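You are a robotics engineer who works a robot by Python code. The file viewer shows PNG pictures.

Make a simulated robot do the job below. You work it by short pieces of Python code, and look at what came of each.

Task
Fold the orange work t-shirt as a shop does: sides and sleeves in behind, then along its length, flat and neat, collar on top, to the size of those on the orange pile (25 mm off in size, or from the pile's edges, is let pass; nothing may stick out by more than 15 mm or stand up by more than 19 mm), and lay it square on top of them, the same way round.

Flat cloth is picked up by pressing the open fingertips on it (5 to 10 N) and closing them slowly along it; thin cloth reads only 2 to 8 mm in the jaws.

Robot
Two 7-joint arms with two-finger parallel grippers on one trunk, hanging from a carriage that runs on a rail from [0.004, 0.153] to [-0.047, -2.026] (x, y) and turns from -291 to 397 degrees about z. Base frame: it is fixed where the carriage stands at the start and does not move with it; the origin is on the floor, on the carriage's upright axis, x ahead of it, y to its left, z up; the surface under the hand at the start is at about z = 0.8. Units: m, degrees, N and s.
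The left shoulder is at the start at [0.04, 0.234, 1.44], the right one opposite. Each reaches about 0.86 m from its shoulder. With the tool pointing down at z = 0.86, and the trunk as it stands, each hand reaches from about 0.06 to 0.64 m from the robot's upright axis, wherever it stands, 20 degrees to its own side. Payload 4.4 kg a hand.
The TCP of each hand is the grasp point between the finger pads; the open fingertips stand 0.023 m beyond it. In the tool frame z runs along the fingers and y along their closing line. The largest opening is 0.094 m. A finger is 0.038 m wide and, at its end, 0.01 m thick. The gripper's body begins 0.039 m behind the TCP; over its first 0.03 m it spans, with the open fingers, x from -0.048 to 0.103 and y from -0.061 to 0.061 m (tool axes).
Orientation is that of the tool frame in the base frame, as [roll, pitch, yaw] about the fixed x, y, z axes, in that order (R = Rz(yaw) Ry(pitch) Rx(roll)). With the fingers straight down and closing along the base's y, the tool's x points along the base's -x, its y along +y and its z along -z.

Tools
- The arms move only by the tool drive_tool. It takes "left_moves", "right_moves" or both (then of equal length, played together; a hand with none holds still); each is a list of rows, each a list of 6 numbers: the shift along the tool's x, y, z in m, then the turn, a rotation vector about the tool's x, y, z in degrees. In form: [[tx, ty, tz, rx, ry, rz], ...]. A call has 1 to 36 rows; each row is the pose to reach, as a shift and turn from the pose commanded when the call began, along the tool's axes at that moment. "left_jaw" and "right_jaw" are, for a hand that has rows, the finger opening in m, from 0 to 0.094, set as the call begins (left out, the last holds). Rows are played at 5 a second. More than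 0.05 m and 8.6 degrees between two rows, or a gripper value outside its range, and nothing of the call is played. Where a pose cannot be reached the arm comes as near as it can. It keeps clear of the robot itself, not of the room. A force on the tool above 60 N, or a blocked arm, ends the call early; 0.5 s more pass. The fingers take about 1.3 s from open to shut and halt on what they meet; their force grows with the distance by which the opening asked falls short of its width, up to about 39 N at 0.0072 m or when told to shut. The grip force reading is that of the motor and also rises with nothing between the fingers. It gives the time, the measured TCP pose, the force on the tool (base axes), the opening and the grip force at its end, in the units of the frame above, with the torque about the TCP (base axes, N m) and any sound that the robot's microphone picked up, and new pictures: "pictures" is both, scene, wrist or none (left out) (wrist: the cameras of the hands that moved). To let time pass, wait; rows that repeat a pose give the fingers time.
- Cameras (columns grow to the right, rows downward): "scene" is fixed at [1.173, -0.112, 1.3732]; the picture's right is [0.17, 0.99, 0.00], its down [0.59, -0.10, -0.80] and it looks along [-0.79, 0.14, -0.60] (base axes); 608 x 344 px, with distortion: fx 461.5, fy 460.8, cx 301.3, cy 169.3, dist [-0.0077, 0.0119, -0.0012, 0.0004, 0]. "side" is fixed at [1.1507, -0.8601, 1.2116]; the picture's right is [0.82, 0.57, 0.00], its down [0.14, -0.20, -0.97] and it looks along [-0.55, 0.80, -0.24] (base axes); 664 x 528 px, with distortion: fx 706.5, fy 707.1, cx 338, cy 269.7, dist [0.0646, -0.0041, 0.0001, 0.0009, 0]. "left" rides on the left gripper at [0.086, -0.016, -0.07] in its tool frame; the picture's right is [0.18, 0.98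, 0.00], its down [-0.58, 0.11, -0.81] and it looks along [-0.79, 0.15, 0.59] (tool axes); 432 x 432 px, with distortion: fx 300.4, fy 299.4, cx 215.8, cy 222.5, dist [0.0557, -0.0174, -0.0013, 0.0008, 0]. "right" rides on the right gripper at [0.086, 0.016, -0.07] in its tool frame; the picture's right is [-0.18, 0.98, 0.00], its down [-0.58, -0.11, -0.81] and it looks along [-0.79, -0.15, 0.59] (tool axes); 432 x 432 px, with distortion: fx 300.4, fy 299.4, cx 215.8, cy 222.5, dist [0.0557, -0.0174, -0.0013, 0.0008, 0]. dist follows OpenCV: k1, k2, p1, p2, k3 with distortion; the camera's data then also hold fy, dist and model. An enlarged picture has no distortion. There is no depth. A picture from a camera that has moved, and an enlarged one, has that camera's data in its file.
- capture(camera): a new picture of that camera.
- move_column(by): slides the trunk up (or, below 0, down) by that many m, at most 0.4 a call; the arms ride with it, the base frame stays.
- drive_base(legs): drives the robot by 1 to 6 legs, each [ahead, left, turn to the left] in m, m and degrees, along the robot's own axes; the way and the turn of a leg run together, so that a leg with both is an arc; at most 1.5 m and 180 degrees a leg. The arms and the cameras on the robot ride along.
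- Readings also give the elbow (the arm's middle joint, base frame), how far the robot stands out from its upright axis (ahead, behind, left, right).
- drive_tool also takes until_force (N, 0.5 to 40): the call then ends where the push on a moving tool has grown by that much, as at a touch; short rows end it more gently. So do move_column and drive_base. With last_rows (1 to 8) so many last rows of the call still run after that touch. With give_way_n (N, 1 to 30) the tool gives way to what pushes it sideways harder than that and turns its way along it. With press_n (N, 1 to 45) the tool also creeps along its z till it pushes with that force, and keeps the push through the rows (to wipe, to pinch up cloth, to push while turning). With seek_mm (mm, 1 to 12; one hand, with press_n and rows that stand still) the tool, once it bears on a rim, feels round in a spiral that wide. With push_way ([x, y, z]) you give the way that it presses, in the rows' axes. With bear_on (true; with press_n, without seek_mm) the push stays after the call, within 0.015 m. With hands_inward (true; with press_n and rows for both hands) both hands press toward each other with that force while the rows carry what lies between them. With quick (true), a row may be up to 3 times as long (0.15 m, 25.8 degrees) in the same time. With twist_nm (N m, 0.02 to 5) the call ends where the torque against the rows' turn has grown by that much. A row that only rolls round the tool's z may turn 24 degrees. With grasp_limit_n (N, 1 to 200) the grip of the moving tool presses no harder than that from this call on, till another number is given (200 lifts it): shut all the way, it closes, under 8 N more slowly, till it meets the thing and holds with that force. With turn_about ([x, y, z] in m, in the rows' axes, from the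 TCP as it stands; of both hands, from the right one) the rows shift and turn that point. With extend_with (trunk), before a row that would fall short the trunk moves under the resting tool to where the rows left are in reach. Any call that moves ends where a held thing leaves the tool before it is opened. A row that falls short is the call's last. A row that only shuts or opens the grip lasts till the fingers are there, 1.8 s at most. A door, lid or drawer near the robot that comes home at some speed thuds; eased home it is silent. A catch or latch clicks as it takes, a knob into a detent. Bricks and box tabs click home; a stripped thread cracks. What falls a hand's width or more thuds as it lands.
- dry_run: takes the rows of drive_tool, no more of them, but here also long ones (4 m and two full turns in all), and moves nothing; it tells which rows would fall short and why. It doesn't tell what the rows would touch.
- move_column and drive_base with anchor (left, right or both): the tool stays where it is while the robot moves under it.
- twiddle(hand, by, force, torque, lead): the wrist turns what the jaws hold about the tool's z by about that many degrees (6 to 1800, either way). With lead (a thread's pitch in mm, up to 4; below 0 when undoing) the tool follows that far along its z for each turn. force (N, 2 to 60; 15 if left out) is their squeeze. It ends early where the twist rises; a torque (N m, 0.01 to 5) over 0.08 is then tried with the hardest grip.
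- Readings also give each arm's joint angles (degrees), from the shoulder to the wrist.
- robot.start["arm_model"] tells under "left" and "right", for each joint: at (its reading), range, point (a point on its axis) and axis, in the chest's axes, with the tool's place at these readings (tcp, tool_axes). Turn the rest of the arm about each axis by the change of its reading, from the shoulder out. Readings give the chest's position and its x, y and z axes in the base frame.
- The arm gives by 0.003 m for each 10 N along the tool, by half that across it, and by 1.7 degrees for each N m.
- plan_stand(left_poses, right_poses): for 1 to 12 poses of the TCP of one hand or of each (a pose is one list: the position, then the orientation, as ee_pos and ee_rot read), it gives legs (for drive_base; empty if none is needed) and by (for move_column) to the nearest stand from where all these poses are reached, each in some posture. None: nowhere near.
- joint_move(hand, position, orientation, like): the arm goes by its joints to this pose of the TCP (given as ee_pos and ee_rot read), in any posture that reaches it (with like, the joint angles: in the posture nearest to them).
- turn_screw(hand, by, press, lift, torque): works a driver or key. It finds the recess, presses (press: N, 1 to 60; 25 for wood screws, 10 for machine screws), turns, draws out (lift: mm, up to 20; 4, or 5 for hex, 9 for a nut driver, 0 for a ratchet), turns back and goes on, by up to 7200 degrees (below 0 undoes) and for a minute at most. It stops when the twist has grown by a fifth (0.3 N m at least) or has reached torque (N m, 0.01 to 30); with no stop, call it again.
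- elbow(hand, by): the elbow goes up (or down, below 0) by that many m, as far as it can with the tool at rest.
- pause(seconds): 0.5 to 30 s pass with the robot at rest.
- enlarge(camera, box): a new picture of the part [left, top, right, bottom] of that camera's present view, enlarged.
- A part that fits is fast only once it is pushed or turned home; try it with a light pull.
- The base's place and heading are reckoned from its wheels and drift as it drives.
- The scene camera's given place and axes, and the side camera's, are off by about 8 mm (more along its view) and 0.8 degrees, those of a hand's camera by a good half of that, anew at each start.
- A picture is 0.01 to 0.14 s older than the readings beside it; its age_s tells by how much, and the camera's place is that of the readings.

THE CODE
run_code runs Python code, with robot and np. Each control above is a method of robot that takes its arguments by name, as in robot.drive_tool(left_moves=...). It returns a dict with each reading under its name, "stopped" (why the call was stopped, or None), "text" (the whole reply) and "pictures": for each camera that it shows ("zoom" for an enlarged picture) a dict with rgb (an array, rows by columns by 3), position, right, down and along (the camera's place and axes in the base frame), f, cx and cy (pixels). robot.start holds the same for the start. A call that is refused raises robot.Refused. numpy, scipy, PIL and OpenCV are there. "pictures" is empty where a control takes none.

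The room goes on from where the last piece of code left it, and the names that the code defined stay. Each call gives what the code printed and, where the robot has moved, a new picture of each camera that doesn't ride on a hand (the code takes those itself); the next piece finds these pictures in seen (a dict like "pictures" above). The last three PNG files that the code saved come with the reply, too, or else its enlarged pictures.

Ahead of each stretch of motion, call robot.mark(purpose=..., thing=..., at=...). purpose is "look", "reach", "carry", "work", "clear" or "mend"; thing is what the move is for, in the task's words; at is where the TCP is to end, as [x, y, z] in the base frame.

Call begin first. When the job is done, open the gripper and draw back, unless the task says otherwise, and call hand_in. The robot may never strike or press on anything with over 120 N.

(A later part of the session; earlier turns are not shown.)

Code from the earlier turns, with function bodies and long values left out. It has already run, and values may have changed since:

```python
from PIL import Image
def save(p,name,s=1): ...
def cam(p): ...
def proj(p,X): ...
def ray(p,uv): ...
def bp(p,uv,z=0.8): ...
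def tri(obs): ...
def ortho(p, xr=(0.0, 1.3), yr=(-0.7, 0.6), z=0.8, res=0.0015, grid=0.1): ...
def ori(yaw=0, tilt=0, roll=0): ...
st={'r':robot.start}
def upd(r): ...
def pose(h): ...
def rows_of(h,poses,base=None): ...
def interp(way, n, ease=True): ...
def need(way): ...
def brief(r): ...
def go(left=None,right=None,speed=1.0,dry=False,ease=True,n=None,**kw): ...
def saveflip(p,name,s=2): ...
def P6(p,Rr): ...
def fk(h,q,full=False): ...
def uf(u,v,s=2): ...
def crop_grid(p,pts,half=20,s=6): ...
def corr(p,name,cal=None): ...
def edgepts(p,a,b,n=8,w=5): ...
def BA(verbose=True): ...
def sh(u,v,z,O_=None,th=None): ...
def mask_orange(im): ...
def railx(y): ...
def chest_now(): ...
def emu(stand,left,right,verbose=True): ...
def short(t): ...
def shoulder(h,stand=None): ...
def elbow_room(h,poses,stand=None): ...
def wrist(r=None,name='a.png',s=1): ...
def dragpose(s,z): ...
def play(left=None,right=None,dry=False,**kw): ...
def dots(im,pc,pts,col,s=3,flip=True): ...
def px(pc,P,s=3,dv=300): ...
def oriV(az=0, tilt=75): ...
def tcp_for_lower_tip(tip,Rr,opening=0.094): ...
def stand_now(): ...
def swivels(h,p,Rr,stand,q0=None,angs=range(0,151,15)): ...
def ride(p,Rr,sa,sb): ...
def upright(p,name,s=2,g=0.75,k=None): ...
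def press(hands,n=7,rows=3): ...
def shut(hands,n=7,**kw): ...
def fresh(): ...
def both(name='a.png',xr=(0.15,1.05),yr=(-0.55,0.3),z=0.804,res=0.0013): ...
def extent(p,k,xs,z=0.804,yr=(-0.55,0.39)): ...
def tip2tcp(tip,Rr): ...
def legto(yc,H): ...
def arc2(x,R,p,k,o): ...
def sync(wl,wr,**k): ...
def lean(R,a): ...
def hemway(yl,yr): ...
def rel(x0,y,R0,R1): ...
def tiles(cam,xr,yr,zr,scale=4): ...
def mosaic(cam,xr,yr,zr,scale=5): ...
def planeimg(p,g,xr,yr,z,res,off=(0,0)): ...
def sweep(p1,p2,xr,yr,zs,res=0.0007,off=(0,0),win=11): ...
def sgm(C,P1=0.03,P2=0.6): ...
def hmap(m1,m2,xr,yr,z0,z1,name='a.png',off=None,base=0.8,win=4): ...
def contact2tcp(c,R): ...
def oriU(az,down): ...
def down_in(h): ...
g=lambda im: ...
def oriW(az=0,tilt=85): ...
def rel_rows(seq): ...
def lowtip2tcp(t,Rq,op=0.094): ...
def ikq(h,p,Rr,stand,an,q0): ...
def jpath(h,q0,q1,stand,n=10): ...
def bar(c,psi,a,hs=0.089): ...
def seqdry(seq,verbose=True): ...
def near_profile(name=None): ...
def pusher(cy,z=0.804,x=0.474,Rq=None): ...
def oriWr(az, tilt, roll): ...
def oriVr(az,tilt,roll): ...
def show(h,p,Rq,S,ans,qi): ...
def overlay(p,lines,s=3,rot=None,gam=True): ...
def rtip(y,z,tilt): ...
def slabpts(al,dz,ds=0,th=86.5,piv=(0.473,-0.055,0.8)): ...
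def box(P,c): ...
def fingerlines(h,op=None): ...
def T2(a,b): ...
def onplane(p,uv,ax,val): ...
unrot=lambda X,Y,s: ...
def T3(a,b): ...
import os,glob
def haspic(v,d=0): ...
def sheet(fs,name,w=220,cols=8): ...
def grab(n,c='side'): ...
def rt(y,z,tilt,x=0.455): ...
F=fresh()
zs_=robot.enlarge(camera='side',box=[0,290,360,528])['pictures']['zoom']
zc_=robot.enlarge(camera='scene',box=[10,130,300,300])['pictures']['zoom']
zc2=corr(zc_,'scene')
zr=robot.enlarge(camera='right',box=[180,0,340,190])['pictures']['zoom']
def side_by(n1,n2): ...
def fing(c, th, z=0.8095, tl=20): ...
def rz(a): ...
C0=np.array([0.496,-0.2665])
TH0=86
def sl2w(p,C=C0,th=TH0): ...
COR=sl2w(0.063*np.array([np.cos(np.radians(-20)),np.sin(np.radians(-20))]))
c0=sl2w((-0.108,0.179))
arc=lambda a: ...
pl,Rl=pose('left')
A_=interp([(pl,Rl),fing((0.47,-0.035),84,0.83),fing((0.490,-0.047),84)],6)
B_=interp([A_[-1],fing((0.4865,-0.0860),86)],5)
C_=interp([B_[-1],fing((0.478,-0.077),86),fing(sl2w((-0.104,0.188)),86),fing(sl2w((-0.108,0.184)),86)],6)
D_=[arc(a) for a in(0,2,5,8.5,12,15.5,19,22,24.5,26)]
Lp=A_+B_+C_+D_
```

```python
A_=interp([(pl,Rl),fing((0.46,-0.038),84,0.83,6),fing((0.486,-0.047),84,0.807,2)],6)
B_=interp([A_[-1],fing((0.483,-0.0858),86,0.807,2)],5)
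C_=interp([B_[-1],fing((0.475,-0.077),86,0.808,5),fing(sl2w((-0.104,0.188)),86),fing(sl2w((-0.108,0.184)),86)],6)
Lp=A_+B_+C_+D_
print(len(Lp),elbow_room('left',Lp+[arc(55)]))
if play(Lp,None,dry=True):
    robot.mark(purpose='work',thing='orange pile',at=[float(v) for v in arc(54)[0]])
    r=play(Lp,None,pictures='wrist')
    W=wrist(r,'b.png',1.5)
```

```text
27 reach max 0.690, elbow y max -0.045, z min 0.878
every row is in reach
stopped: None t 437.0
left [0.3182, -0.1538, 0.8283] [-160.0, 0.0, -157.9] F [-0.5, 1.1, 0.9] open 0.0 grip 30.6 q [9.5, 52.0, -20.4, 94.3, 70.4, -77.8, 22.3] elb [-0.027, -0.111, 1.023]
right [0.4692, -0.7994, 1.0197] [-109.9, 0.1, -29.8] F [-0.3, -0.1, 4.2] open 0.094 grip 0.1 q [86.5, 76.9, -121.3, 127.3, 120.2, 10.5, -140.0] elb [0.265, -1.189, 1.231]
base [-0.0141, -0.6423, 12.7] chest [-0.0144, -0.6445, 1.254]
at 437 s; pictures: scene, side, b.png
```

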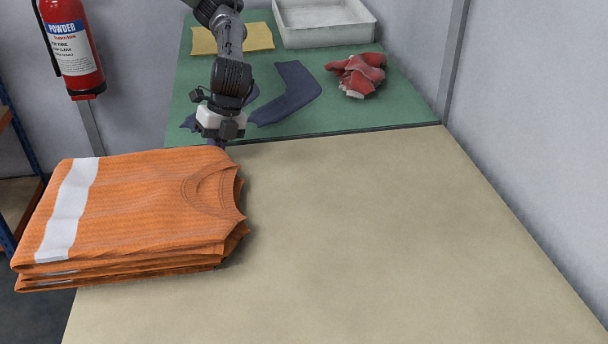

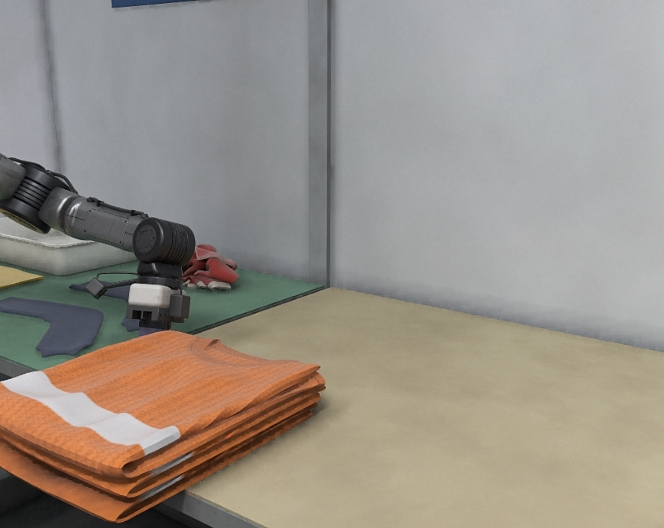

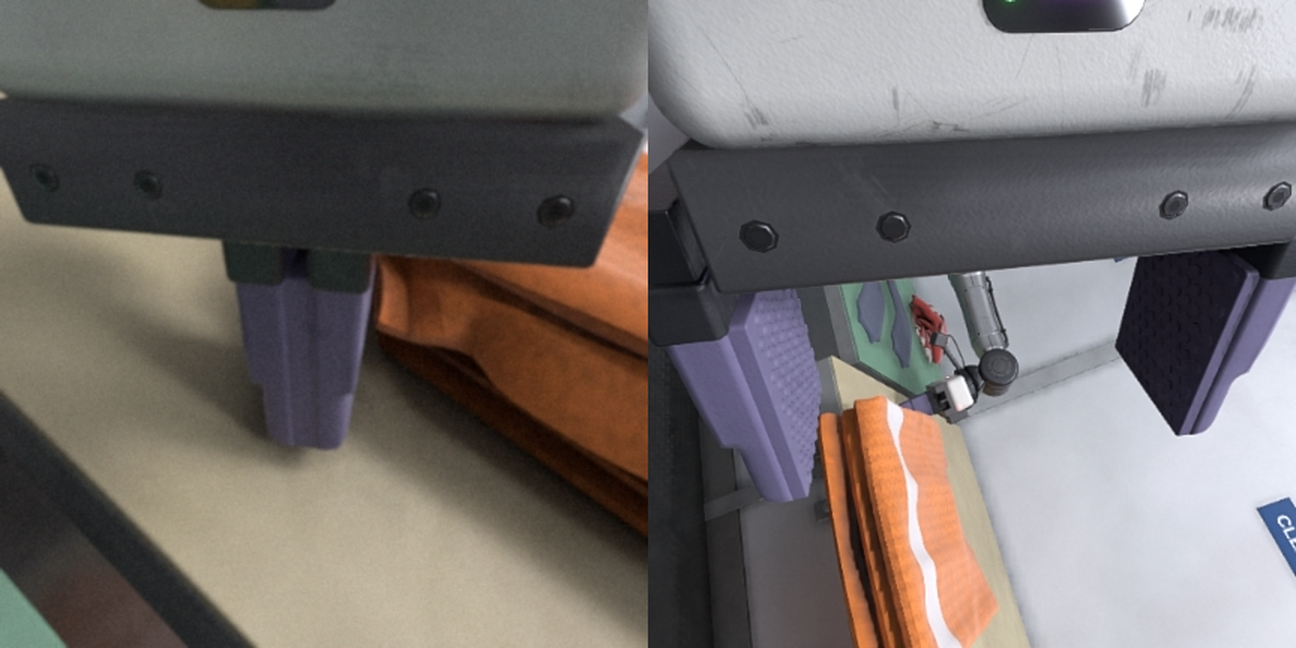

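```python
F=fresh()
zs_=robot.enlarge(camera='side',box=[0,290,360,528])['pictures']['zoom']
zc_=robot.enlarge(camera='scene',box=[0,130,290,300])['pictures']['zoom']
zs2=corr(zs_,'side');zc2=corr(zc_,'scene')
Image.fromarray(g(zs_['rgb'])).resize((zs_['rgb'].shape[1]*2,zs_['rgb'].shape[0]*2),Image.LANCZOS).save('a.png')
Image.fromarray(g(zc_['rgb'])).resize((zc_['rgb'].shape[1]*2,zc_['rgb'].shape[0]*2),Image.LANCZOS).save('b.png')
Image.fromarray(ortho(W[0],(0.24,0.5),(-0.32,-0.04),0.81,0.0003,0.02)).save('c.png')
```

```text
at 437 s; pictures: a.png, b.png, c.png
```

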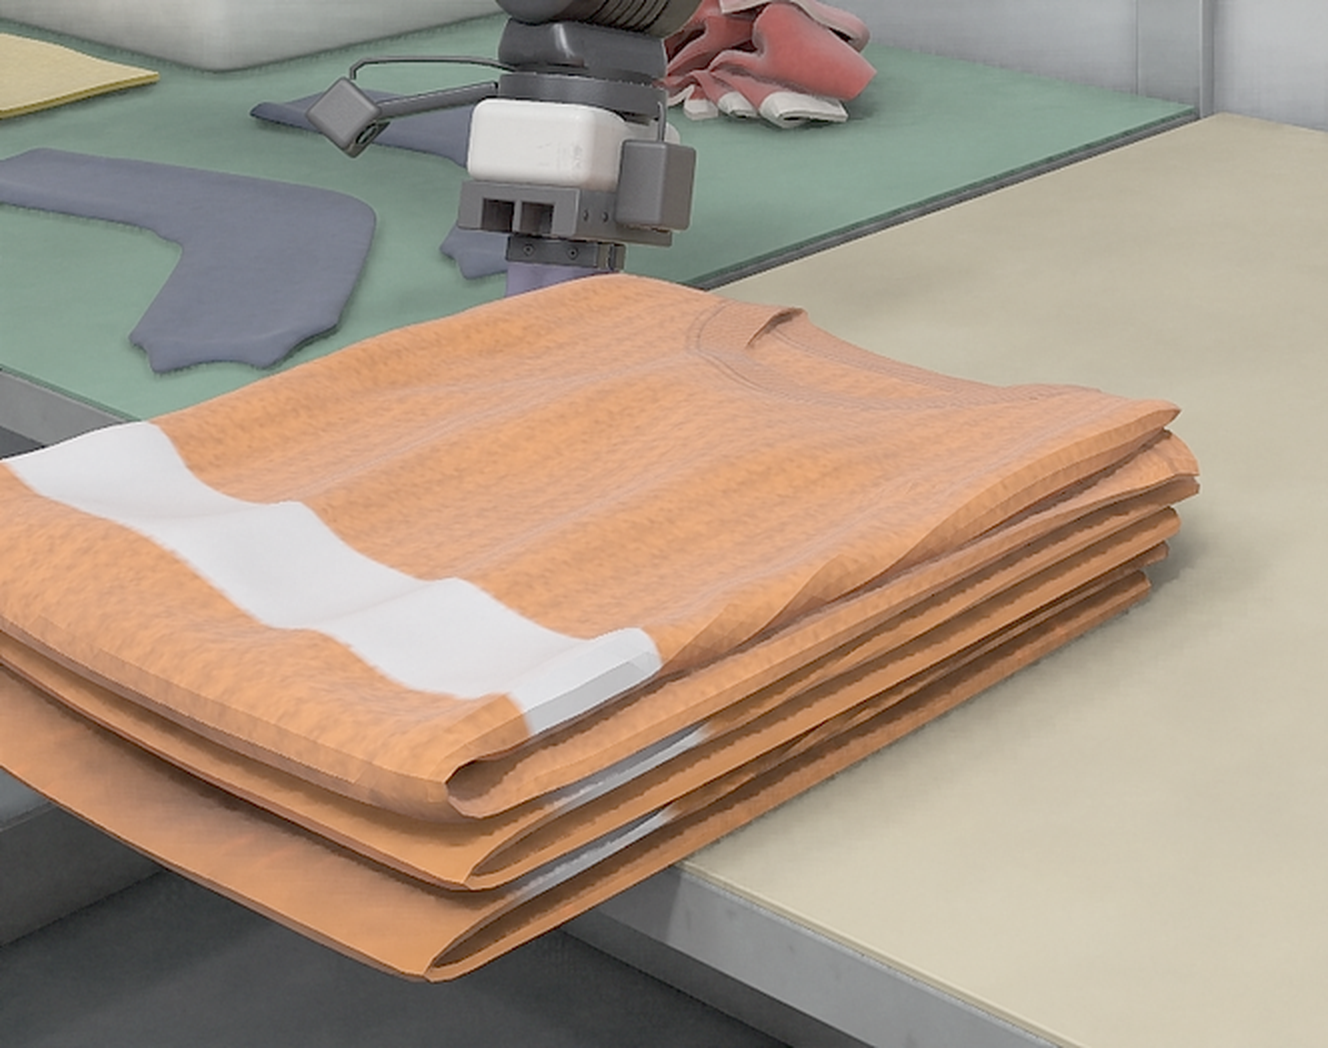

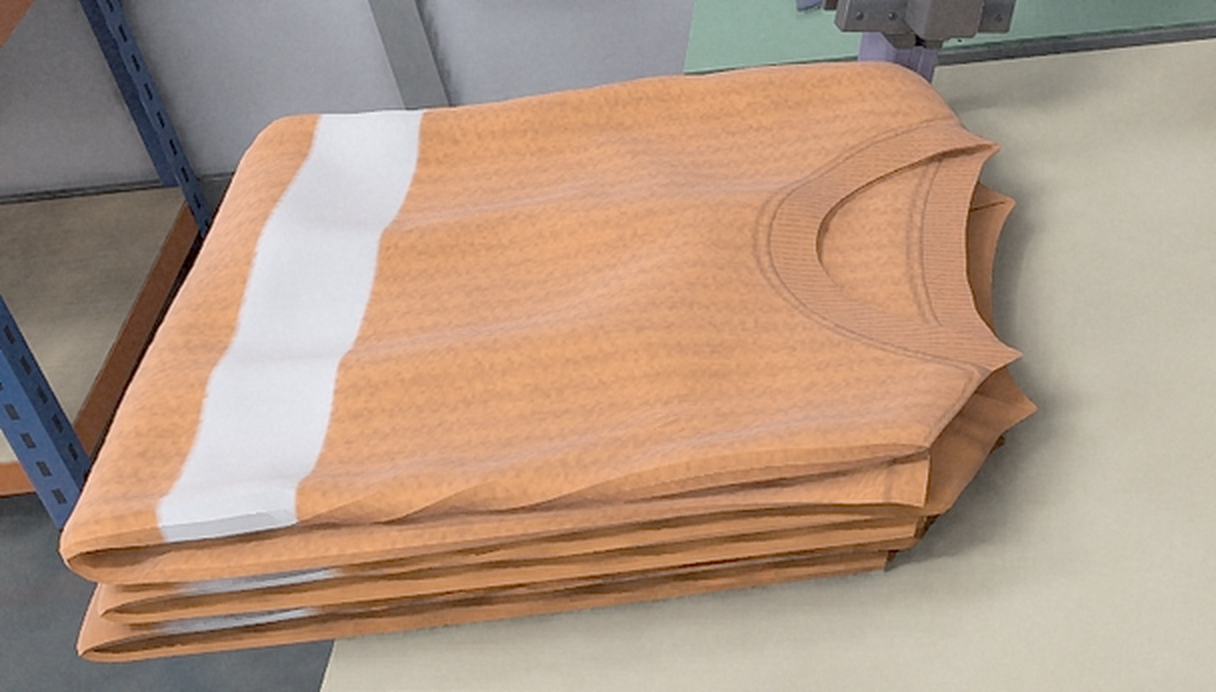

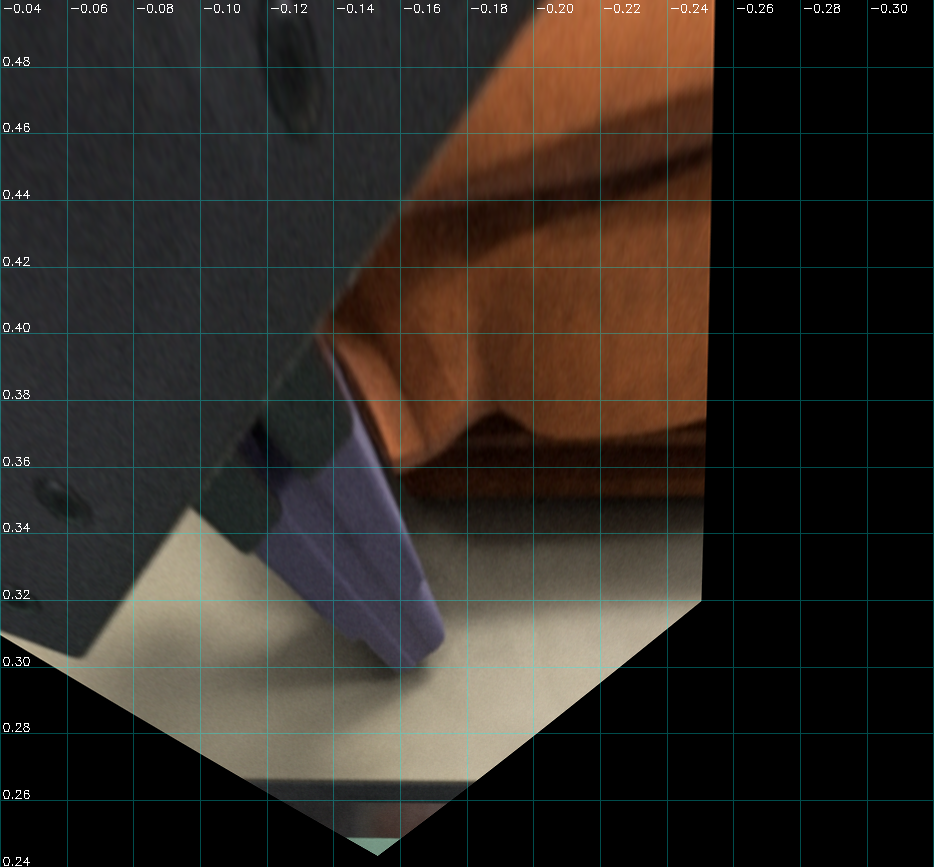

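```python
print('M fold-far',T2((427,967),(80,650)))
print('T fold-far',T2((469,876),(100,613)))
print('shirt fold-far',T2((444,788),(61,548)))
print('T shoulder-far top',T2((1198,487),(935,514)))
print('T shoulder-far low',T2((1179,520),(912,537)))
print('shirt shoulder-far',T2((1180,411),(929,450)))
print('shirt hem-far',T2((1198,474),(924,505)))
print('M shoulder-far low',T2((1149,583),(886,560)))
print('shirt collar near tri',T2((806,312),(1000,146)))
```

```text
M fold-far (array([ 0.6278, -0.4734,  0.8116]), np.float64(0.0))
T fold-far (array([ 0.629 , -0.459 ,  0.8312]), np.float64(0.3))
shirt fold-far (array([ 0.6247, -0.4631,  0.8596]), np.float64(3.5))
T shoulder-far top (array([ 0.6428, -0.1468,  0.8356]), np.float64(0.9))
T shoulder-far low (array([ 0.6427, -0.1571,  0.8259]), np.float64(2.1))
shirt shoulder-far (array([ 0.6341, -0.1458,  0.862 ]), np.float64(1.0))
shirt hem-far (array([ 0.6448, -0.1502,  0.8427]), np.float64(0.3))
M shoulder-far low (array([ 0.637 , -0.1692,  0.8064]), np.float64(0.2))
shirt collar near tri (array([ 0.4102, -0.1033,  0.8419]), np.float64(0.5))
at 437 s; pictures: none, as the robot has not moved
```

```python
a=Image.open('pics/466_side.png').convert('RGB').crop((340,140,664,420)).resize((1296,1120),Image.LANCZOS)
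Image.fromarray(g(np.array(a))).save('a.png')
b=Image.open('pics/657_side.png').convert('RGB').crop((0,290,360,510)).resize((1440,880),Image.LANCZOS)
Image.fromarray(g(np.array(b))).save('b.png')
import json
print(open('pics/460_left.json').read()[:600]);print(open('pics/462_left.json').read()[:600]);print(open('pics/470_left.json').read()[:600])
```

```text
{"position": [1.0066, 0.056, 1.1453], "right": [0.0508, 0.1757, 0.9831], "down": [-0.9532, -0.2855, 0.1003], "along": [0.2983, -0.9422, 0.153], "f": 300.4, "cx": 215.8, "cy": 222.5, "fy": 299.4, "dist": [0.0557, -0.0174, -0.0013, 0.0008, 0], "model": "radial", "age_s": 0.048}
{"position": [0.6882, 0.0977, 1.0626], "right": [0.0278, 0.1804, 0.9832], "down": [-0.8978, -0.4278, 0.1039], "along": [0.4394, -0.8856, 0.1501], "f": 300.4, "cx": 215.8, "cy": 222.5, "fy": 299.4, "dist": [0.0557, -0.0174, -0.0013, 0.0008, 0], "model": "radial", "age_s": 0.043}
{"position": [0.2744, 0.1936, 0.8612], "right": [0.144, 0.1821, 0.9726], "down": [-0.7828, -0.5804, 0.2247], "along": [0.6054, -0.7937, 0.0589], "f": 300.4, "cx": 215.8, "cy": 222.5, "fy": 299.4, "dist": [0.0557, -0.0174, -0.0013, 0.0008, 0], "model": "radial", "age_s": 0.035}
at 437 s; pictures: a.png, b.png
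```

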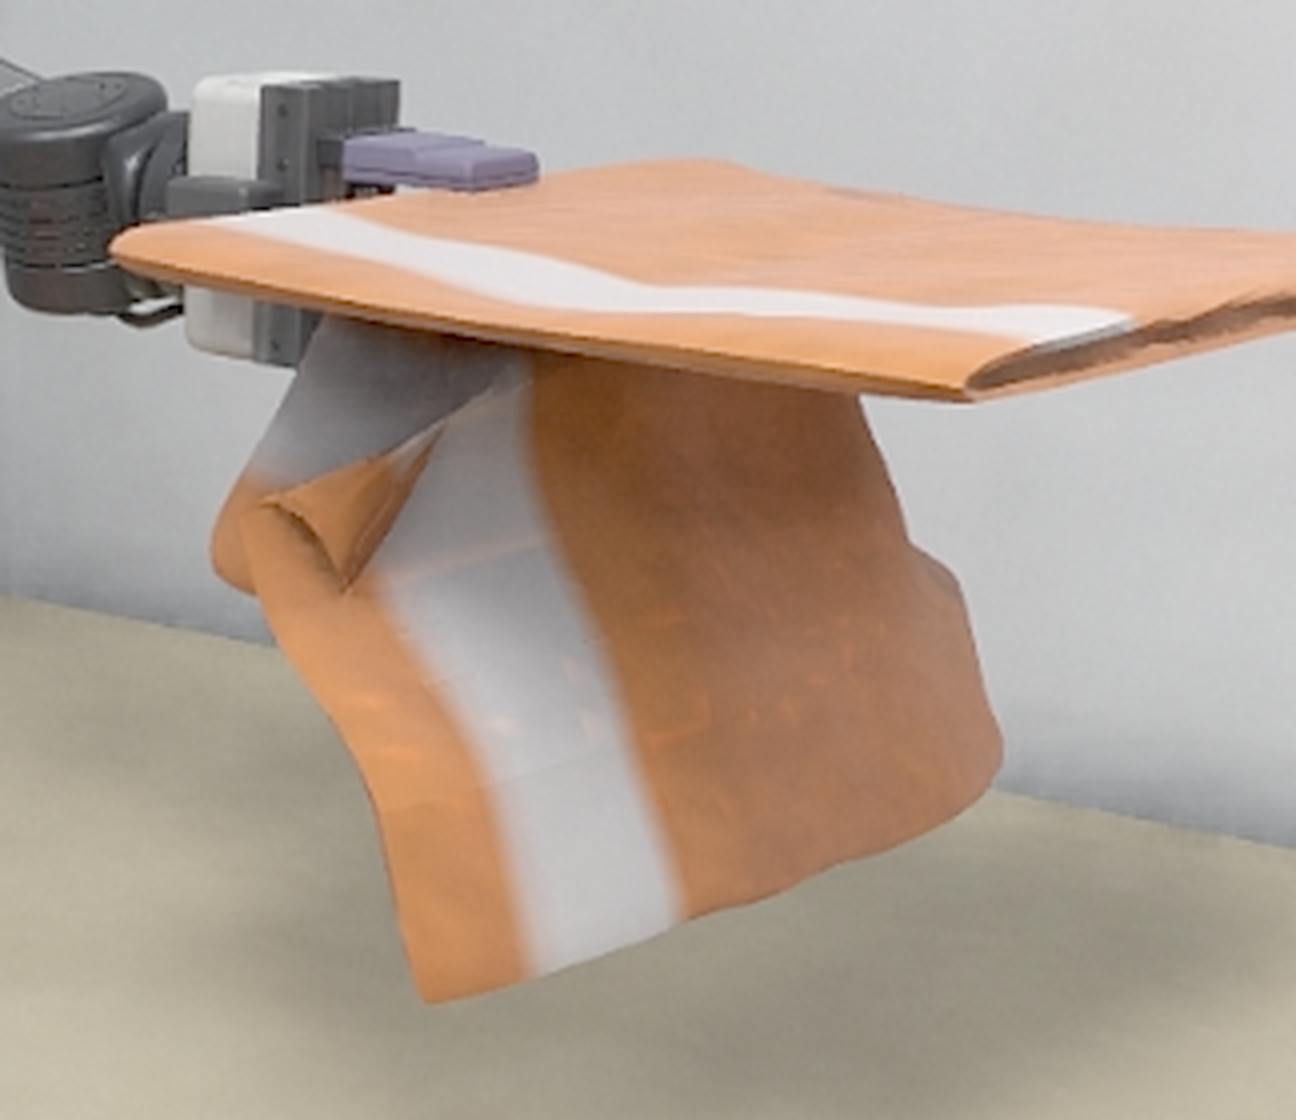

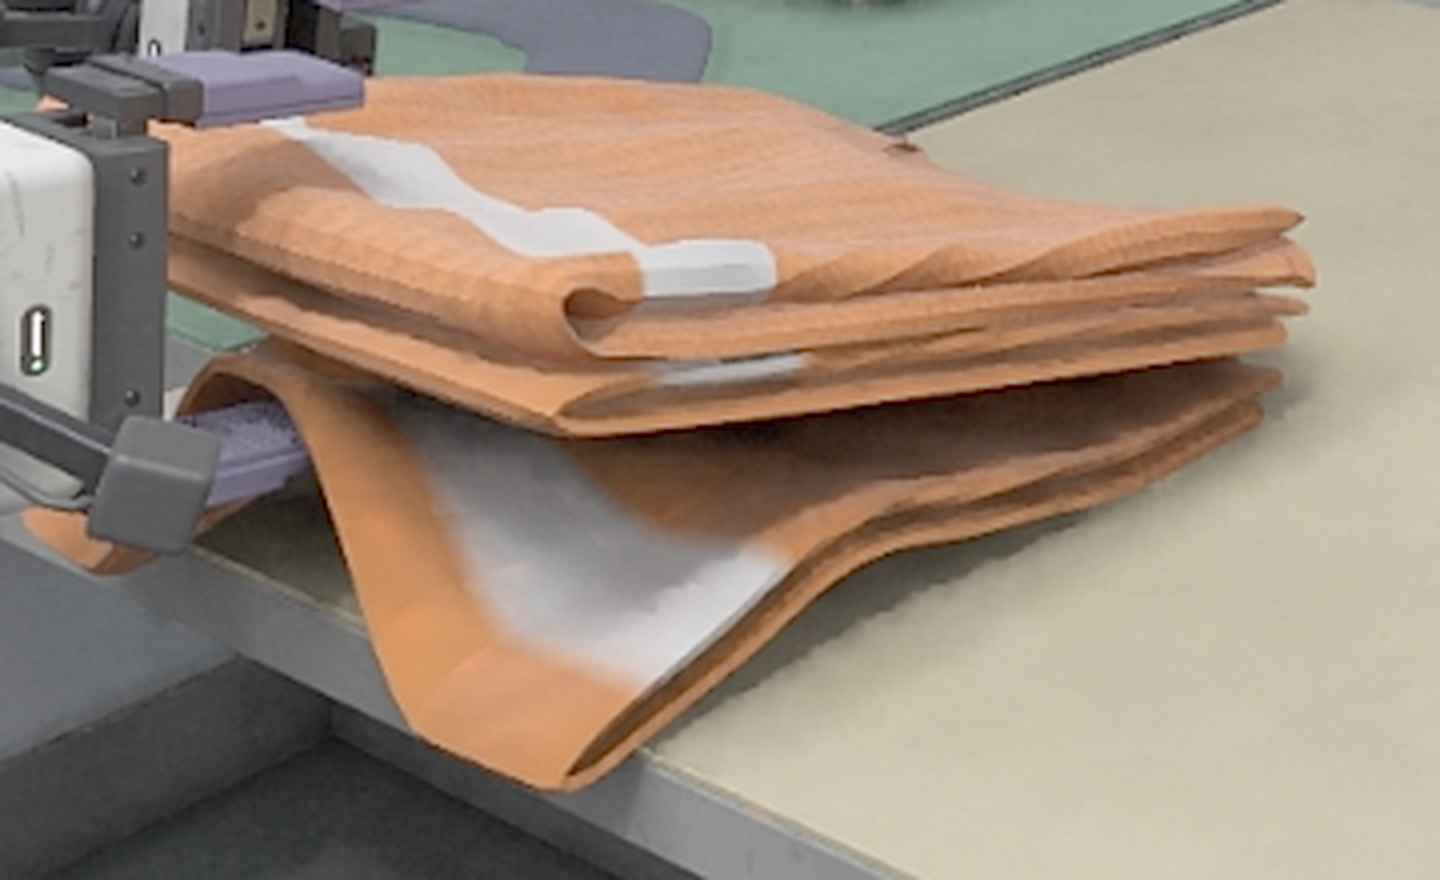

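```python
sd=corr(F['side'],'side')
def onpl(p,uv,P0,n_):
    c,v=ray(p,np.array(uv,float).reshape(-1,2));return c+v*(((np.array(P0)-c)@n_)/(v@n_))[:,None]
ex=np.array([np.cos(np.radians(-10)),np.sin(np.radians(-10)),0]);ey=np.array([-ex[1],ex[0],0]);O=np.array([0.74,0,1.08])
px=lambda pts:np.array(pts,float)/4+[340,140]
loc=lambda P:np.c_[(P-O)@ex,(P-O)@ey,P[:,2]-O[2]].round(3)
for s in(-0.16,-0.175):
    print('T',loc(onpl(sd,px([(110,248),(965,388)]),O+s*ey,ey)).tolist())
    print('M fold edge',loc(onpl(sd,px([(245,520),(270,620),(310,690),(360,760),(385,850),(405,930),(428,1002)]),O+s*ey,ey)).tolist())
    print('stripe',loc(onpl(sd,px([(530,400),(535,480),(570,590),(615,690),(650,810),(683,915)]),O+(s+0.095)*ey,ey)).tolist())
for s in(0.15,):
    print('collar edge',loc(onpl(sd,px([(860,400),(910,540),(958,580),(1003,750),(990,790)]),O+s*ey,ey)).tolist())
print('dog ear',loc(onpl(sd,px([(320,320),(260,440),(212,545),(245,592)]),O+0.003*ex,ex)).tolist())
```

```text
T [[-0.002, -0.16, 0.01], [0.262, -0.16, 0.006]]
M fold edge [[0.052, -0.16, -0.063], [0.062, -0.16, -0.09], [0.077, -0.16, -0.108], [0.096, -0.16, -0.124], [0.106, -0.16, -0.148], [0.114, -0.16, -0.17], [0.122, -0.16, -0.189]]
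stripe [[0.083, -0.065, -0.036], [0.086, -0.065, -0.06], [0.1, -0.065, -0.092], [0.118, -0.065, -0.119], [0.132, -0.065, -0.153], [0.145, -0.065, -0.183]]
T [[0.011, -0.175, 0.013], [0.269, -0.175, 0.009]]
M fold edge [[0.064, -0.175, -0.058], [0.074, -0.175, -0.085], [0.089, -0.175, -0.102], [0.107, -0.175, -0.118], [0.116, -0.175, -0.142], [0.124, -0.175, -0.163], [0.133, -0.175, -0.181]]
stripe [[0.093, -0.08, -0.033], [0.096, -0.08, -0.056], [0.11, -0.08, -0.087], [0.127, -0.08, -0.114], [0.141, -0.08, -0.147], [0.154, -0.08, -0.176]]
collar edge [[0.078, 0.15, -0.067], [0.101, 0.15, -0.114], [0.119, 0.15, -0.125], [0.141, 0.15, -0.182], [0.138, 0.15, -0.197]]
dog ear [[0.003, -0.066, -0.022], [0.003, -0.094, -0.056], [0.003, -0.116, -0.087], [0.003, -0.099, -0.105]]
at 437 s; pictures: none, as the robot has not moved
```

```python
C1=np.array([0.498,-0.283]);TH1=88
w1=lambda p:sl2w(p,C1,TH1)
COR=w1((0.062,0.062));cl=w1((-0.015,0.186));cr=w1((-0.1435,-0.148));print(COR,cl,cr)
aL=lambda a,o=0:fing(COR+rz(a)@(w1((-0.015,0.186+o))-COR),TH1+a,0.8085,12)
aR=lambda a,o=0:fing(COR+rz(a)@(w1((-0.1435-o,-0.148))-COR),TH1+90+a,0.810,30)
for a in(30,60):
    Cn=COR+rz(a)@(C1-COR);print(a,Cn,Cn+rz(TH1-90+a)@[-0.14,0],aL(a)[0],aR(a)[0])
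pl,Rl=pose('left');pr,Rr_=pose('right')
n0=14
LA=interp([(pl,Rl),fing((0.322,-0.115),108,0.822,18),fing((0.39,-0.062),98,0.825,15),fing((0.465,-0.068),90,0.815,12),aL(0,0.014)],n0)
RA=interp([(pr,Rr_),(np.array((0.33,-0.60,0.93)),oriV(20,45)),fing(w1((-0.185,-0.155)),178,0.825,32),aR(0,0.016)],n0)
angs=[0,1.5,4,7.5,11.5,15.5,19.5,23.5,27,29,30]
LB=[aL(0,0.005)]+[aL(a) for a in angs];RB=[aR(0,0.006)]+[aR(a) for a in angs]
print(elbow_room('left',LA+LB+[aL(60)]),elbow_room('right',RA+RB+[aR(60)]))
play(LA+LB+[aL(40),aL(50),aL(60)],RA+RB+[aR(40),aR(50),aR(60)],dry=True)
print(max(np.linalg.norm(RA[i+1][0]-RA[i][0]) for i in range(n0-1)),max(np.degrees((RA[i+1][1]*RA[i][1].inv()).magnitude()) for i in range(n0-1)))
```

```text
[ 0.562126   -0.22320154] [ 0.48950044 -0.09658981] [ 0.34942229 -0.42590176]
30 [ 0.53649049 -0.30705153] [ 0.41287782 -0.37277754] [ 0.42908744 -0.13700659  0.82891828] [ 0.46146885 -0.5145616   0.82491858]
60 [ 0.58184999 -0.30863551] [ 0.50766129 -0.42736225] [ 0.40381375 -0.2150738   0.82891828] [ 0.62063438 -0.52585533  0.82491858]
reach max 0.693, elbow y max -0.043, z min 0.904 reach max 0.637, elbow y max -0.488, z min 0.878
right hand would fall short: row 5, 6, 7, 8, 9, 10, 11, 12, 13, 14, 15, 16, 17, 18, 19, 20, 21, 22, 23, 24, 25, 26, 27, 28, 29 (row 5: joint 3, 5 at its end (1 is at the shoulder); short by 0.017 m and 3.0 degrees; another posture of the arm reaches the last pose; with extend_with the robot looks for a place from which the rows are in reach)
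0.04437837528600995 7.873526905610199
at 437 s; pictures: scene, side
```

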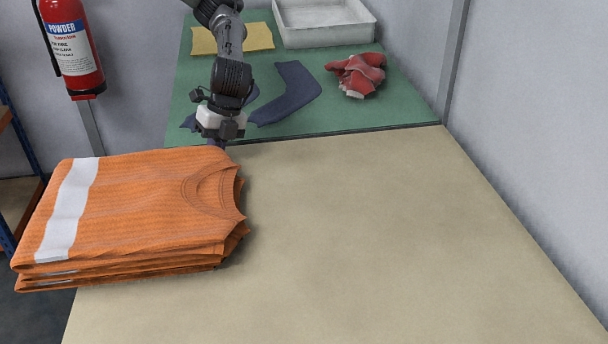

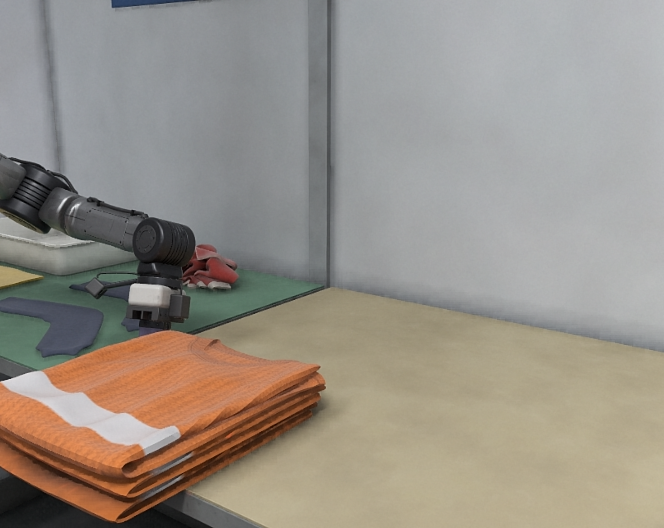

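```python
for a in(0,30,60):
    print(a);show('right',*aR(a),stand_now(),(30,60,90),[59,24,-70,94,71,-64,-105])
for mid in[[(np.array((0.42,-0.68,0.98)),oriV(60,35)),(np.array((0.32,-0.54,0.90)),oriV(20,30))],
           [(np.array((0.44,-0.66,0.97)),oriV(70,40)),(np.array((0.33,-0.56,0.90)),oriV(30,30))],
           [(np.array((0.40,-0.66,0.97)),oriV(45,30)),(np.array((0.31,-0.54,0.89)),oriV(15,28))]]:
    RA=interp([(pr,Rr_)]+mid+[fing(w1((-0.185,-0.155)),178,0.825,32),aR(0,0.016)],20)
    play(None,RA+RB+[aR(40),aR(50),aR(60)],dry=True)
```

```text
0
  an 30 [  28.   -7.  -74.   86.   -5. -100.   -3.] elbow [ 0.237 -0.748  0.935] err 0.0
  an 60 [ 47.  -5. -95.  86.  19. -97.  19.] elbow [ 0.326 -0.738  1.002] err 0.0
  an 90 [  66.  -11. -116.   86.   41.  -86.   37.] elbow [ 0.373 -0.696  1.093] err 0.0
30
  an 30 [ 26.   8. -53.  93.   6. -79. -50.] elbow [ 0.257 -0.848  0.924] err 0.0
  an 60 [ 44.  16. -80.  93.  20. -74. -27.] elbow [ 0.349 -0.876  0.995] err 0.0
  an 90 [  65.   15. -107.   93.   31.  -64.   -5.] elbow [ 0.416 -0.853  1.092] err 0.0
60
  an 30 [  40.    4.  -39.   60.   34.  -63. -106.] elbow [ 0.333 -0.81   0.984] err 0.0
  an 60 [ 51.  12. -67.  60.  52. -52. -92.] elbow [ 0.38  -0.846  1.032] err 0.0
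  an 90 [ 66.  14. -97.  60.  70. -38. -81.] elbow [ 0.418 -0.848  1.097] err 0.0
right hand would fall short: row 5, 6, 7, 8, 9, 10, 11, 12, 13, 14, 15, 16, 17, 18, 19, 20, 21, 22, 23, 24, 25, 26, 27, 28, 29, 30, 31, 32, 33, 34, 35 (row 5: joint 3, 5 at its end (1 is at the shoulder); short by 0.017 m and 5.0 degrees; another posture of the arm reaches the last pose; with extend_with the robot looks for a place from which the rows are in reach)
right hand would fall short: row 5, 6, 7, 8, 9, 10, 11, 12, 13, 14, 15, 16, 17, 18, 19, 20, 21, 22, 23, 24, 25, 26, 27, 28, 29, 30, 31, 32, 33, 34, 35 (row 5: joint 3, 5 at its end (1 is at the shoulder); short by 0.007 m and 2.0 degrees; another posture of the arm reaches the last pose; with extend_with the robot looks for a place from which the rows are in reach)
right hand would fall short: row 5, 6, 7, 8, 9, 10, 11, 12, 13, 14, 15, 16, 17, 18, 19, 20, 21, 22, 23, 24, 25, 26, 27, 28, 29, 30, 31, 32, 33, 34, 35 (row 5: joint 3, 5 at its end (1 is at the shoulder); short by 0.013 m and 4.0 degrees; another posture of the arm reaches the last pose; with extend_with the robot looks for a place from which the rows are in reach)
at 437 s; pictures: scene, side
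```

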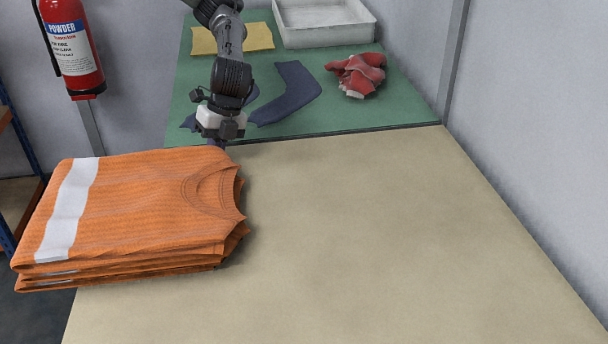

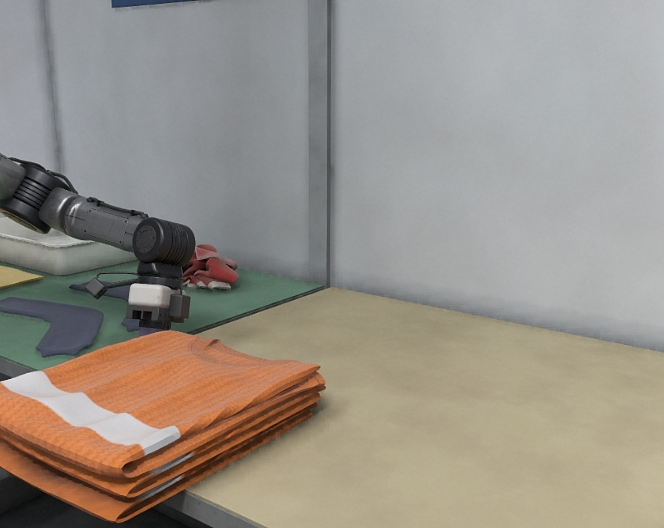

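```python
hov=(np.array((0.285,-0.455,0.865)),oriV(-2,30))
q0=st['r']['right_joint angles'];q1=ikq('right',*hov,stand_now(),75,[55,0,-100,88,28,-85,15]);print(q1.round(0))
jpath('right',q0,q1,stand_now())
```

```text
[  59.   -5. -107.  100.   33. -102.   36.]
0.0 tcp [ 0.469 -0.799  1.02 ] elbow [ 0.265 -1.188  1.231] wrist [ 0.393 -0.931  1.075] cam [ 0.527 -0.919  1.047]
0.1 tcp [ 0.442 -0.751  0.986] elbow [ 0.308 -1.158  1.221] wrist [ 0.407 -0.891  1.061] cam [ 0.525 -0.857  1.   ]
0.2 tcp [ 0.412 -0.716  0.949] elbow [ 0.346 -1.122  1.207] wrist [ 0.414 -0.846  1.046] cam [ 0.511 -0.809  0.955]
0.3 tcp [ 0.386 -0.689  0.914] elbow [ 0.377 -1.081  1.189] wrist [ 0.414 -0.797  1.03 ] cam [ 0.491 -0.774  0.919]
0.4 tcp [ 0.365 -0.666  0.881] elbow [ 0.401 -1.035  1.169] wrist [ 0.407 -0.747  1.015] cam [ 0.472 -0.749  0.894]
0.5 tcp [ 0.35  -0.642  0.854] elbow [ 0.416 -0.986  1.147] wrist [ 0.391 -0.694  1.002] cam [ 0.453 -0.726  0.884]
0.6 tcp [ 0.34  -0.615  0.835] elbow [ 0.423 -0.935  1.125] wrist [ 0.367 -0.642  0.993] cam [ 0.431 -0.701  0.887]
0.7 tcp [ 0.332 -0.581  0.825] elbow [ 0.421 -0.883  1.104] wrist [ 0.336 -0.59   0.987] cam [ 0.402 -0.672  0.899]
0.8 tcp [ 0.322 -0.541  0.826] elbow [ 0.411 -0.831  1.085] wrist [ 0.297 -0.541  0.987] cam [ 0.359 -0.639  0.914]
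0.9 tcp [ 0.307 -0.498  0.84 ] elbow [ 0.393 -0.78   1.069] wrist [ 0.253 -0.494  0.992] cam [ 0.305 -0.603  0.926]
1.0 tcp [ 0.285 -0.455  0.865] elbow [ 0.368 -0.73   1.057] wrist [ 0.204 -0.452  1.005] cam [ 0.241 -0.564  0.934]
at 437 s; pictures: none, as the robot has not moved
```

```python
hov=(np.array((0.275,-0.545,0.92)),oriV(5,30))
q1=ikq('right',*hov,stand_now(),75,[55,0,-100,88,28,-85,15]);print(q1.round(0))
jpath('right',q0,q1,stand_now())
def jmove(h,p,Rq,like):
    r=upd(robot.joint_move(hand=h,position=[float(v) for v in p],orientation=[float(v) for v in Rq.as_euler('xyz',degrees=True)],like=[float(v) for v in like]));brief(r);return r
robot.mark(purpose='reach',thing='orange pile',at=[float(v) for v in aR(0)[0]])
r=jmove('right',*hov,q1)
pl,Rl=pose('left');pr,Rr_=pose('right')
LA=interp([(pl,Rl),fing((0.322,-0.115),108,0.822,18),fing((0.39,-0.062),98,0.825,15),fing((0.465,-0.068),90,0.815,12),aL(0,0.014)],11)
RA=interp([(pr,Rr_),fing(w1((-0.205,-0.165)),179,0.845,30),aR(0,0.016)],11)
play(LA+LB+[aL(37),aL(45),aL(52),aL(60)],RA+RB+[aR(37),aR(45),aR(52),aR(60)],dry=True)
```

```text
[  62.    7. -105.  124.   32. -109.   34.]
0.0 tcp [ 0.469 -0.799  1.02 ] elbow [ 0.265 -1.188  1.231] wrist [ 0.393 -0.931  1.075] cam [ 0.527 -0.919  1.047]
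0.1 tcp [ 0.428 -0.75   0.994] elbow [ 0.302 -1.163  1.223] wrist [ 0.397 -0.891  1.068] cam [ 0.514 -0.855  1.006]
0.2 tcp [ 0.385 -0.718  0.966] elbow [ 0.335 -1.133  1.211] wrist [ 0.395 -0.85   1.06 ] cam [ 0.488 -0.807  0.969]
0.3 tcp [ 0.349 -0.698  0.938] elbow [ 0.364 -1.1    1.196] wrist [ 0.387 -0.808  1.052] cam [ 0.46  -0.777  0.939]
0.4 tcp [ 0.321 -0.685  0.914] elbow [ 0.387 -1.063  1.179] wrist [ 0.373 -0.765  1.045] cam [ 0.435 -0.76   0.922]
0.5 tcp [ 0.304 -0.674  0.894] elbow [ 0.404 -1.024  1.161] wrist [ 0.354 -0.724  1.04 ] cam [ 0.416 -0.748  0.919]
0.6 tcp [ 0.296 -0.659  0.88 ] elbow [ 0.416 -0.982  1.142] wrist [ 0.33  -0.684  1.037] cam [ 0.398 -0.735  0.928]
0.7 tcp [ 0.292 -0.637  0.875] elbow [ 0.421 -0.939  1.122] wrist [ 0.301 -0.646  1.037] cam [ 0.374 -0.719  0.946]
0.8 tcp [ 0.29  -0.609  0.88 ] elbow [ 0.42  -0.895  1.103] wrist [ 0.269 -0.611  1.04 ] cam [ 0.341 -0.701  0.966]
0.9 tcp [ 0.285 -0.577  0.895] elbow [ 0.413 -0.85   1.085] wrist [ 0.233 -0.58   1.048] cam [ 0.297 -0.681  0.982]
1.0 tcp [ 0.275 -0.545  0.92 ] elbow [ 0.4   -0.806  1.07 ] wrist [ 0.194 -0.552  1.06 ] cam [ 0.245 -0.658  0.989]
stopped: None t 441.0
left [0.3181, -0.1539, 0.8281] [-160.0, 0.0, -158.0] F [0.6, 1.5, 1.8] open 0.0 grip 30.8 q [9.5, 52.0, -20.5, 94.2, 70.5, -77.9, 22.2] elb [-0.027, -0.111, 1.023]
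right [0.2749, -0.5457, 0.9197] [-150.1, 0.1, -85.2] F [0.7, -0.7, 3.5] open 0.094 grip 0.0 q [60.5, 7.6, -104.2, 124.3, 31.2, -110.1, 32.9] elb [0.396, -0.81, 1.063]
base [-0.0141, -0.6423, 12.7] chest [-0.0145, -0.6445, 1.254]
every row is in reach
at 441 s; pictures: scene, side
```

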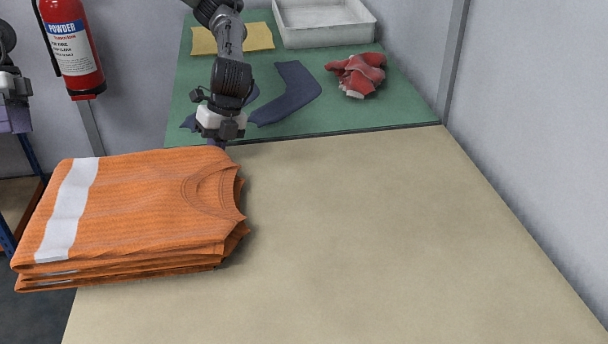

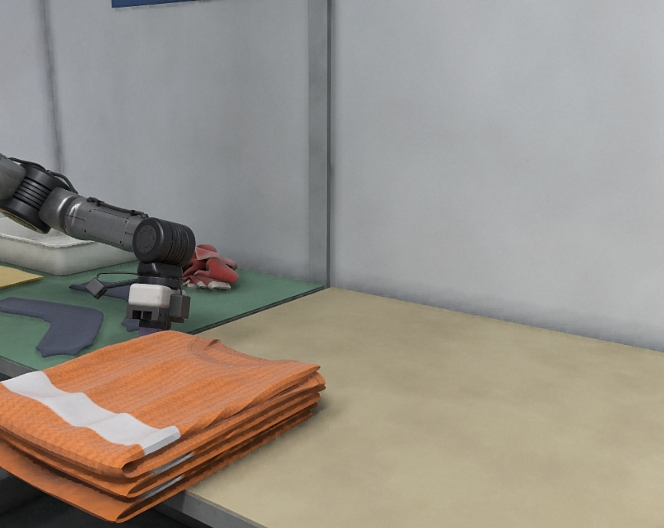

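```python
pR=robot.capture(camera='right')['pictures']['right']
L=[(np.r_[w1((-0.1435,-0.19)),0.81],np.r_[w1((-0.1435,0.1)),0.81],(0,255,0)),(np.r_[w1((-0.1435,-0.148)),0.80],np.r_[w1((-0.1435,-0.148)),0.84],(0,0,255))]
Image.fromarray(overlay(pR,L,2,-1)).save('b.png')
robot.mark(purpose='work',thing='orange pile',at=[float(v) for v in aR(60)[0]])
r=play(LA+LB,RA+RB,right_jaw=0.0,pictures='wrist')
W=wrist(r,'c.png',1.5)
```

```text
stopped: None t 446.1
left [0.4282, -0.1369, 0.828] [-168.0, -0.1, -151.9] F [0.6, 0.8, 1.2] open 0.0 grip 30.6 q [30.5, 40.2, -29.3, 74.2, 58.1, -84.0, 25.0] elb [0.089, -0.144, 1.013]
right [0.4615, -0.5139, 0.8253] [-150.0, -0.1, -61.8] F [-1.7, 0.1, 3.0] open 0.0 grip 30.4 q [70.0, 12.9, -113.5, 93.2, 33.2, -60.9, 0.1] elb [0.426, -0.84, 1.115]
base [-0.0141, -0.6423, 12.7] chest [-0.0145, -0.6447, 1.2541]
at 446 s; pictures: scene, side, b.png, c.png
```

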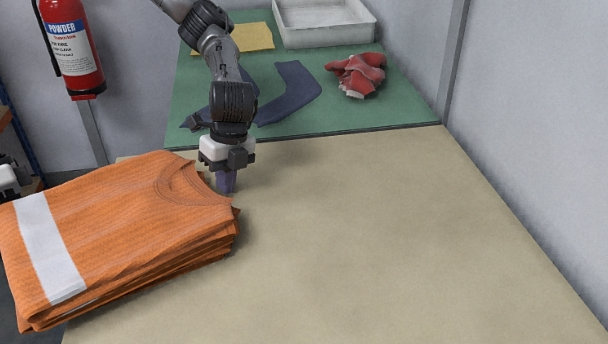

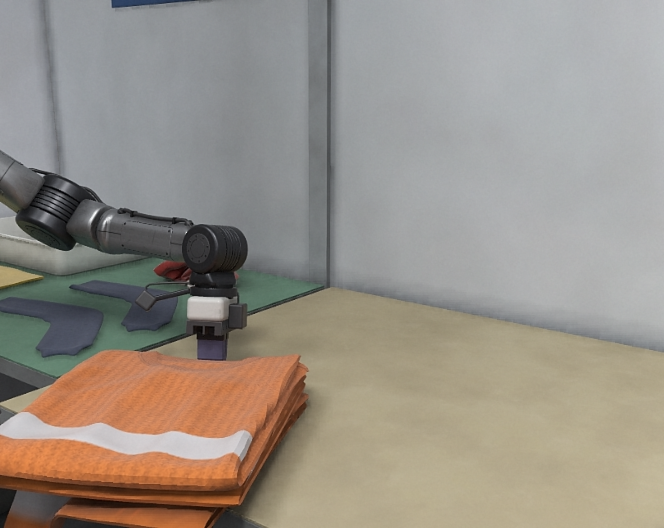

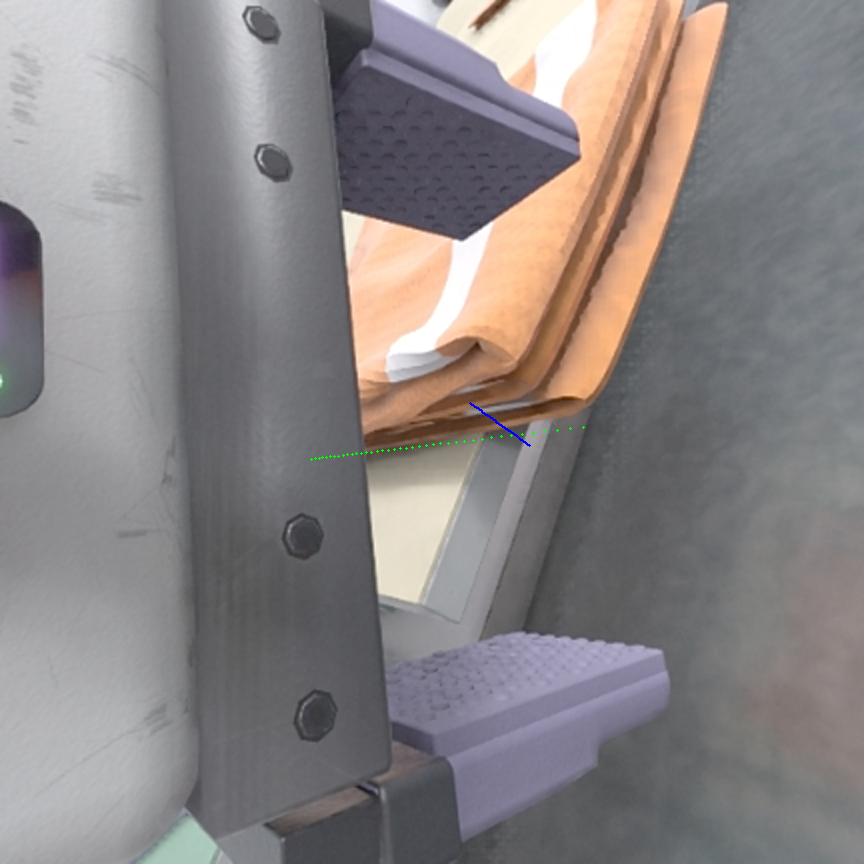

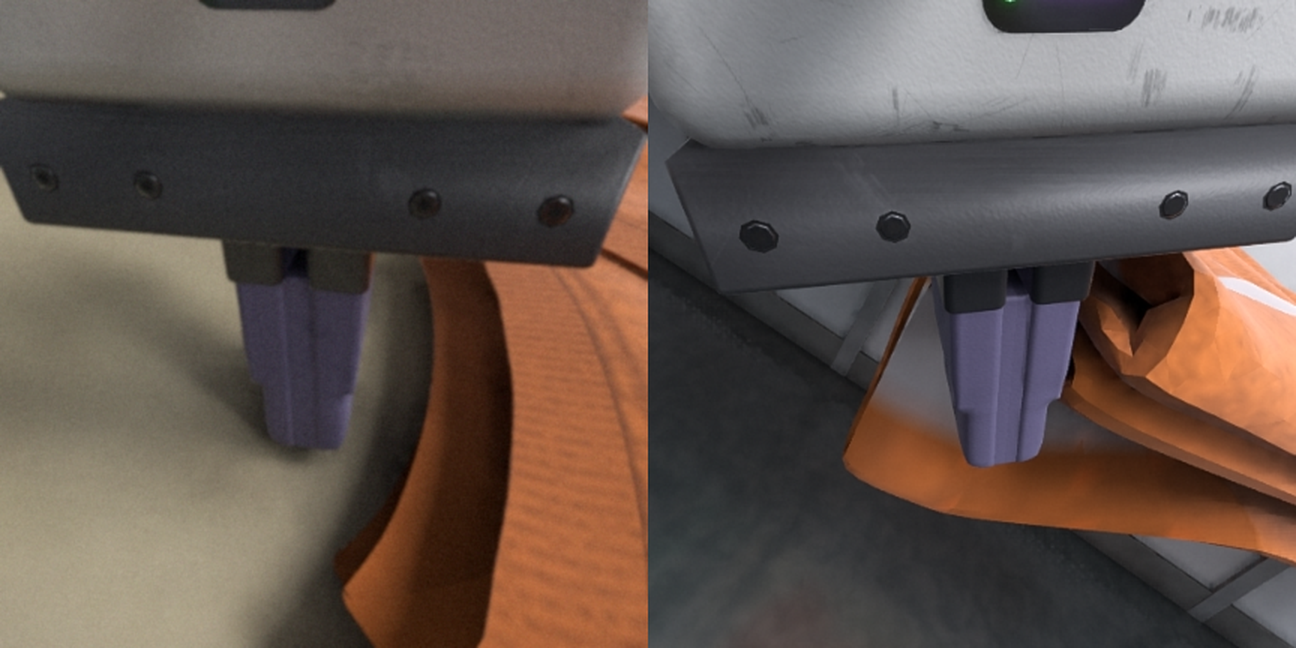

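```python
F=fresh()
zs_=robot.enlarge(camera='side',box=[0,300,340,528])['pictures']['zoom']
zc_=robot.enlarge(camera='scene',box=[0,140,300,344])['pictures']['zoom']
zs2=corr(zs_,'side');zc2=corr(zc_,'scene')
def slabL(C,th,z_,c,L_=0.358,Wd=0.277):
    P=[np.r_[sl2w(p,np.array(C),th),z_] for p in((-Wd/2,L_/2),(-Wd/2,-L_/2),(Wd/2,-L_/2),(Wd/2,L_/2))];return box(P,c)
Cn=COR+rz(30)@(C1-COR)
L=slabL(Cn,118,0.81,(0,255,0))+slabL(Cn,118,0.832,(0,0,255))
Image.fromarray(overlay(zs2,L,2)).save('a.png');Image.fromarray(overlay(zc2,L,2)).save('b.png')
```

```text
at 446 s; pictures: a.png, b.png
```

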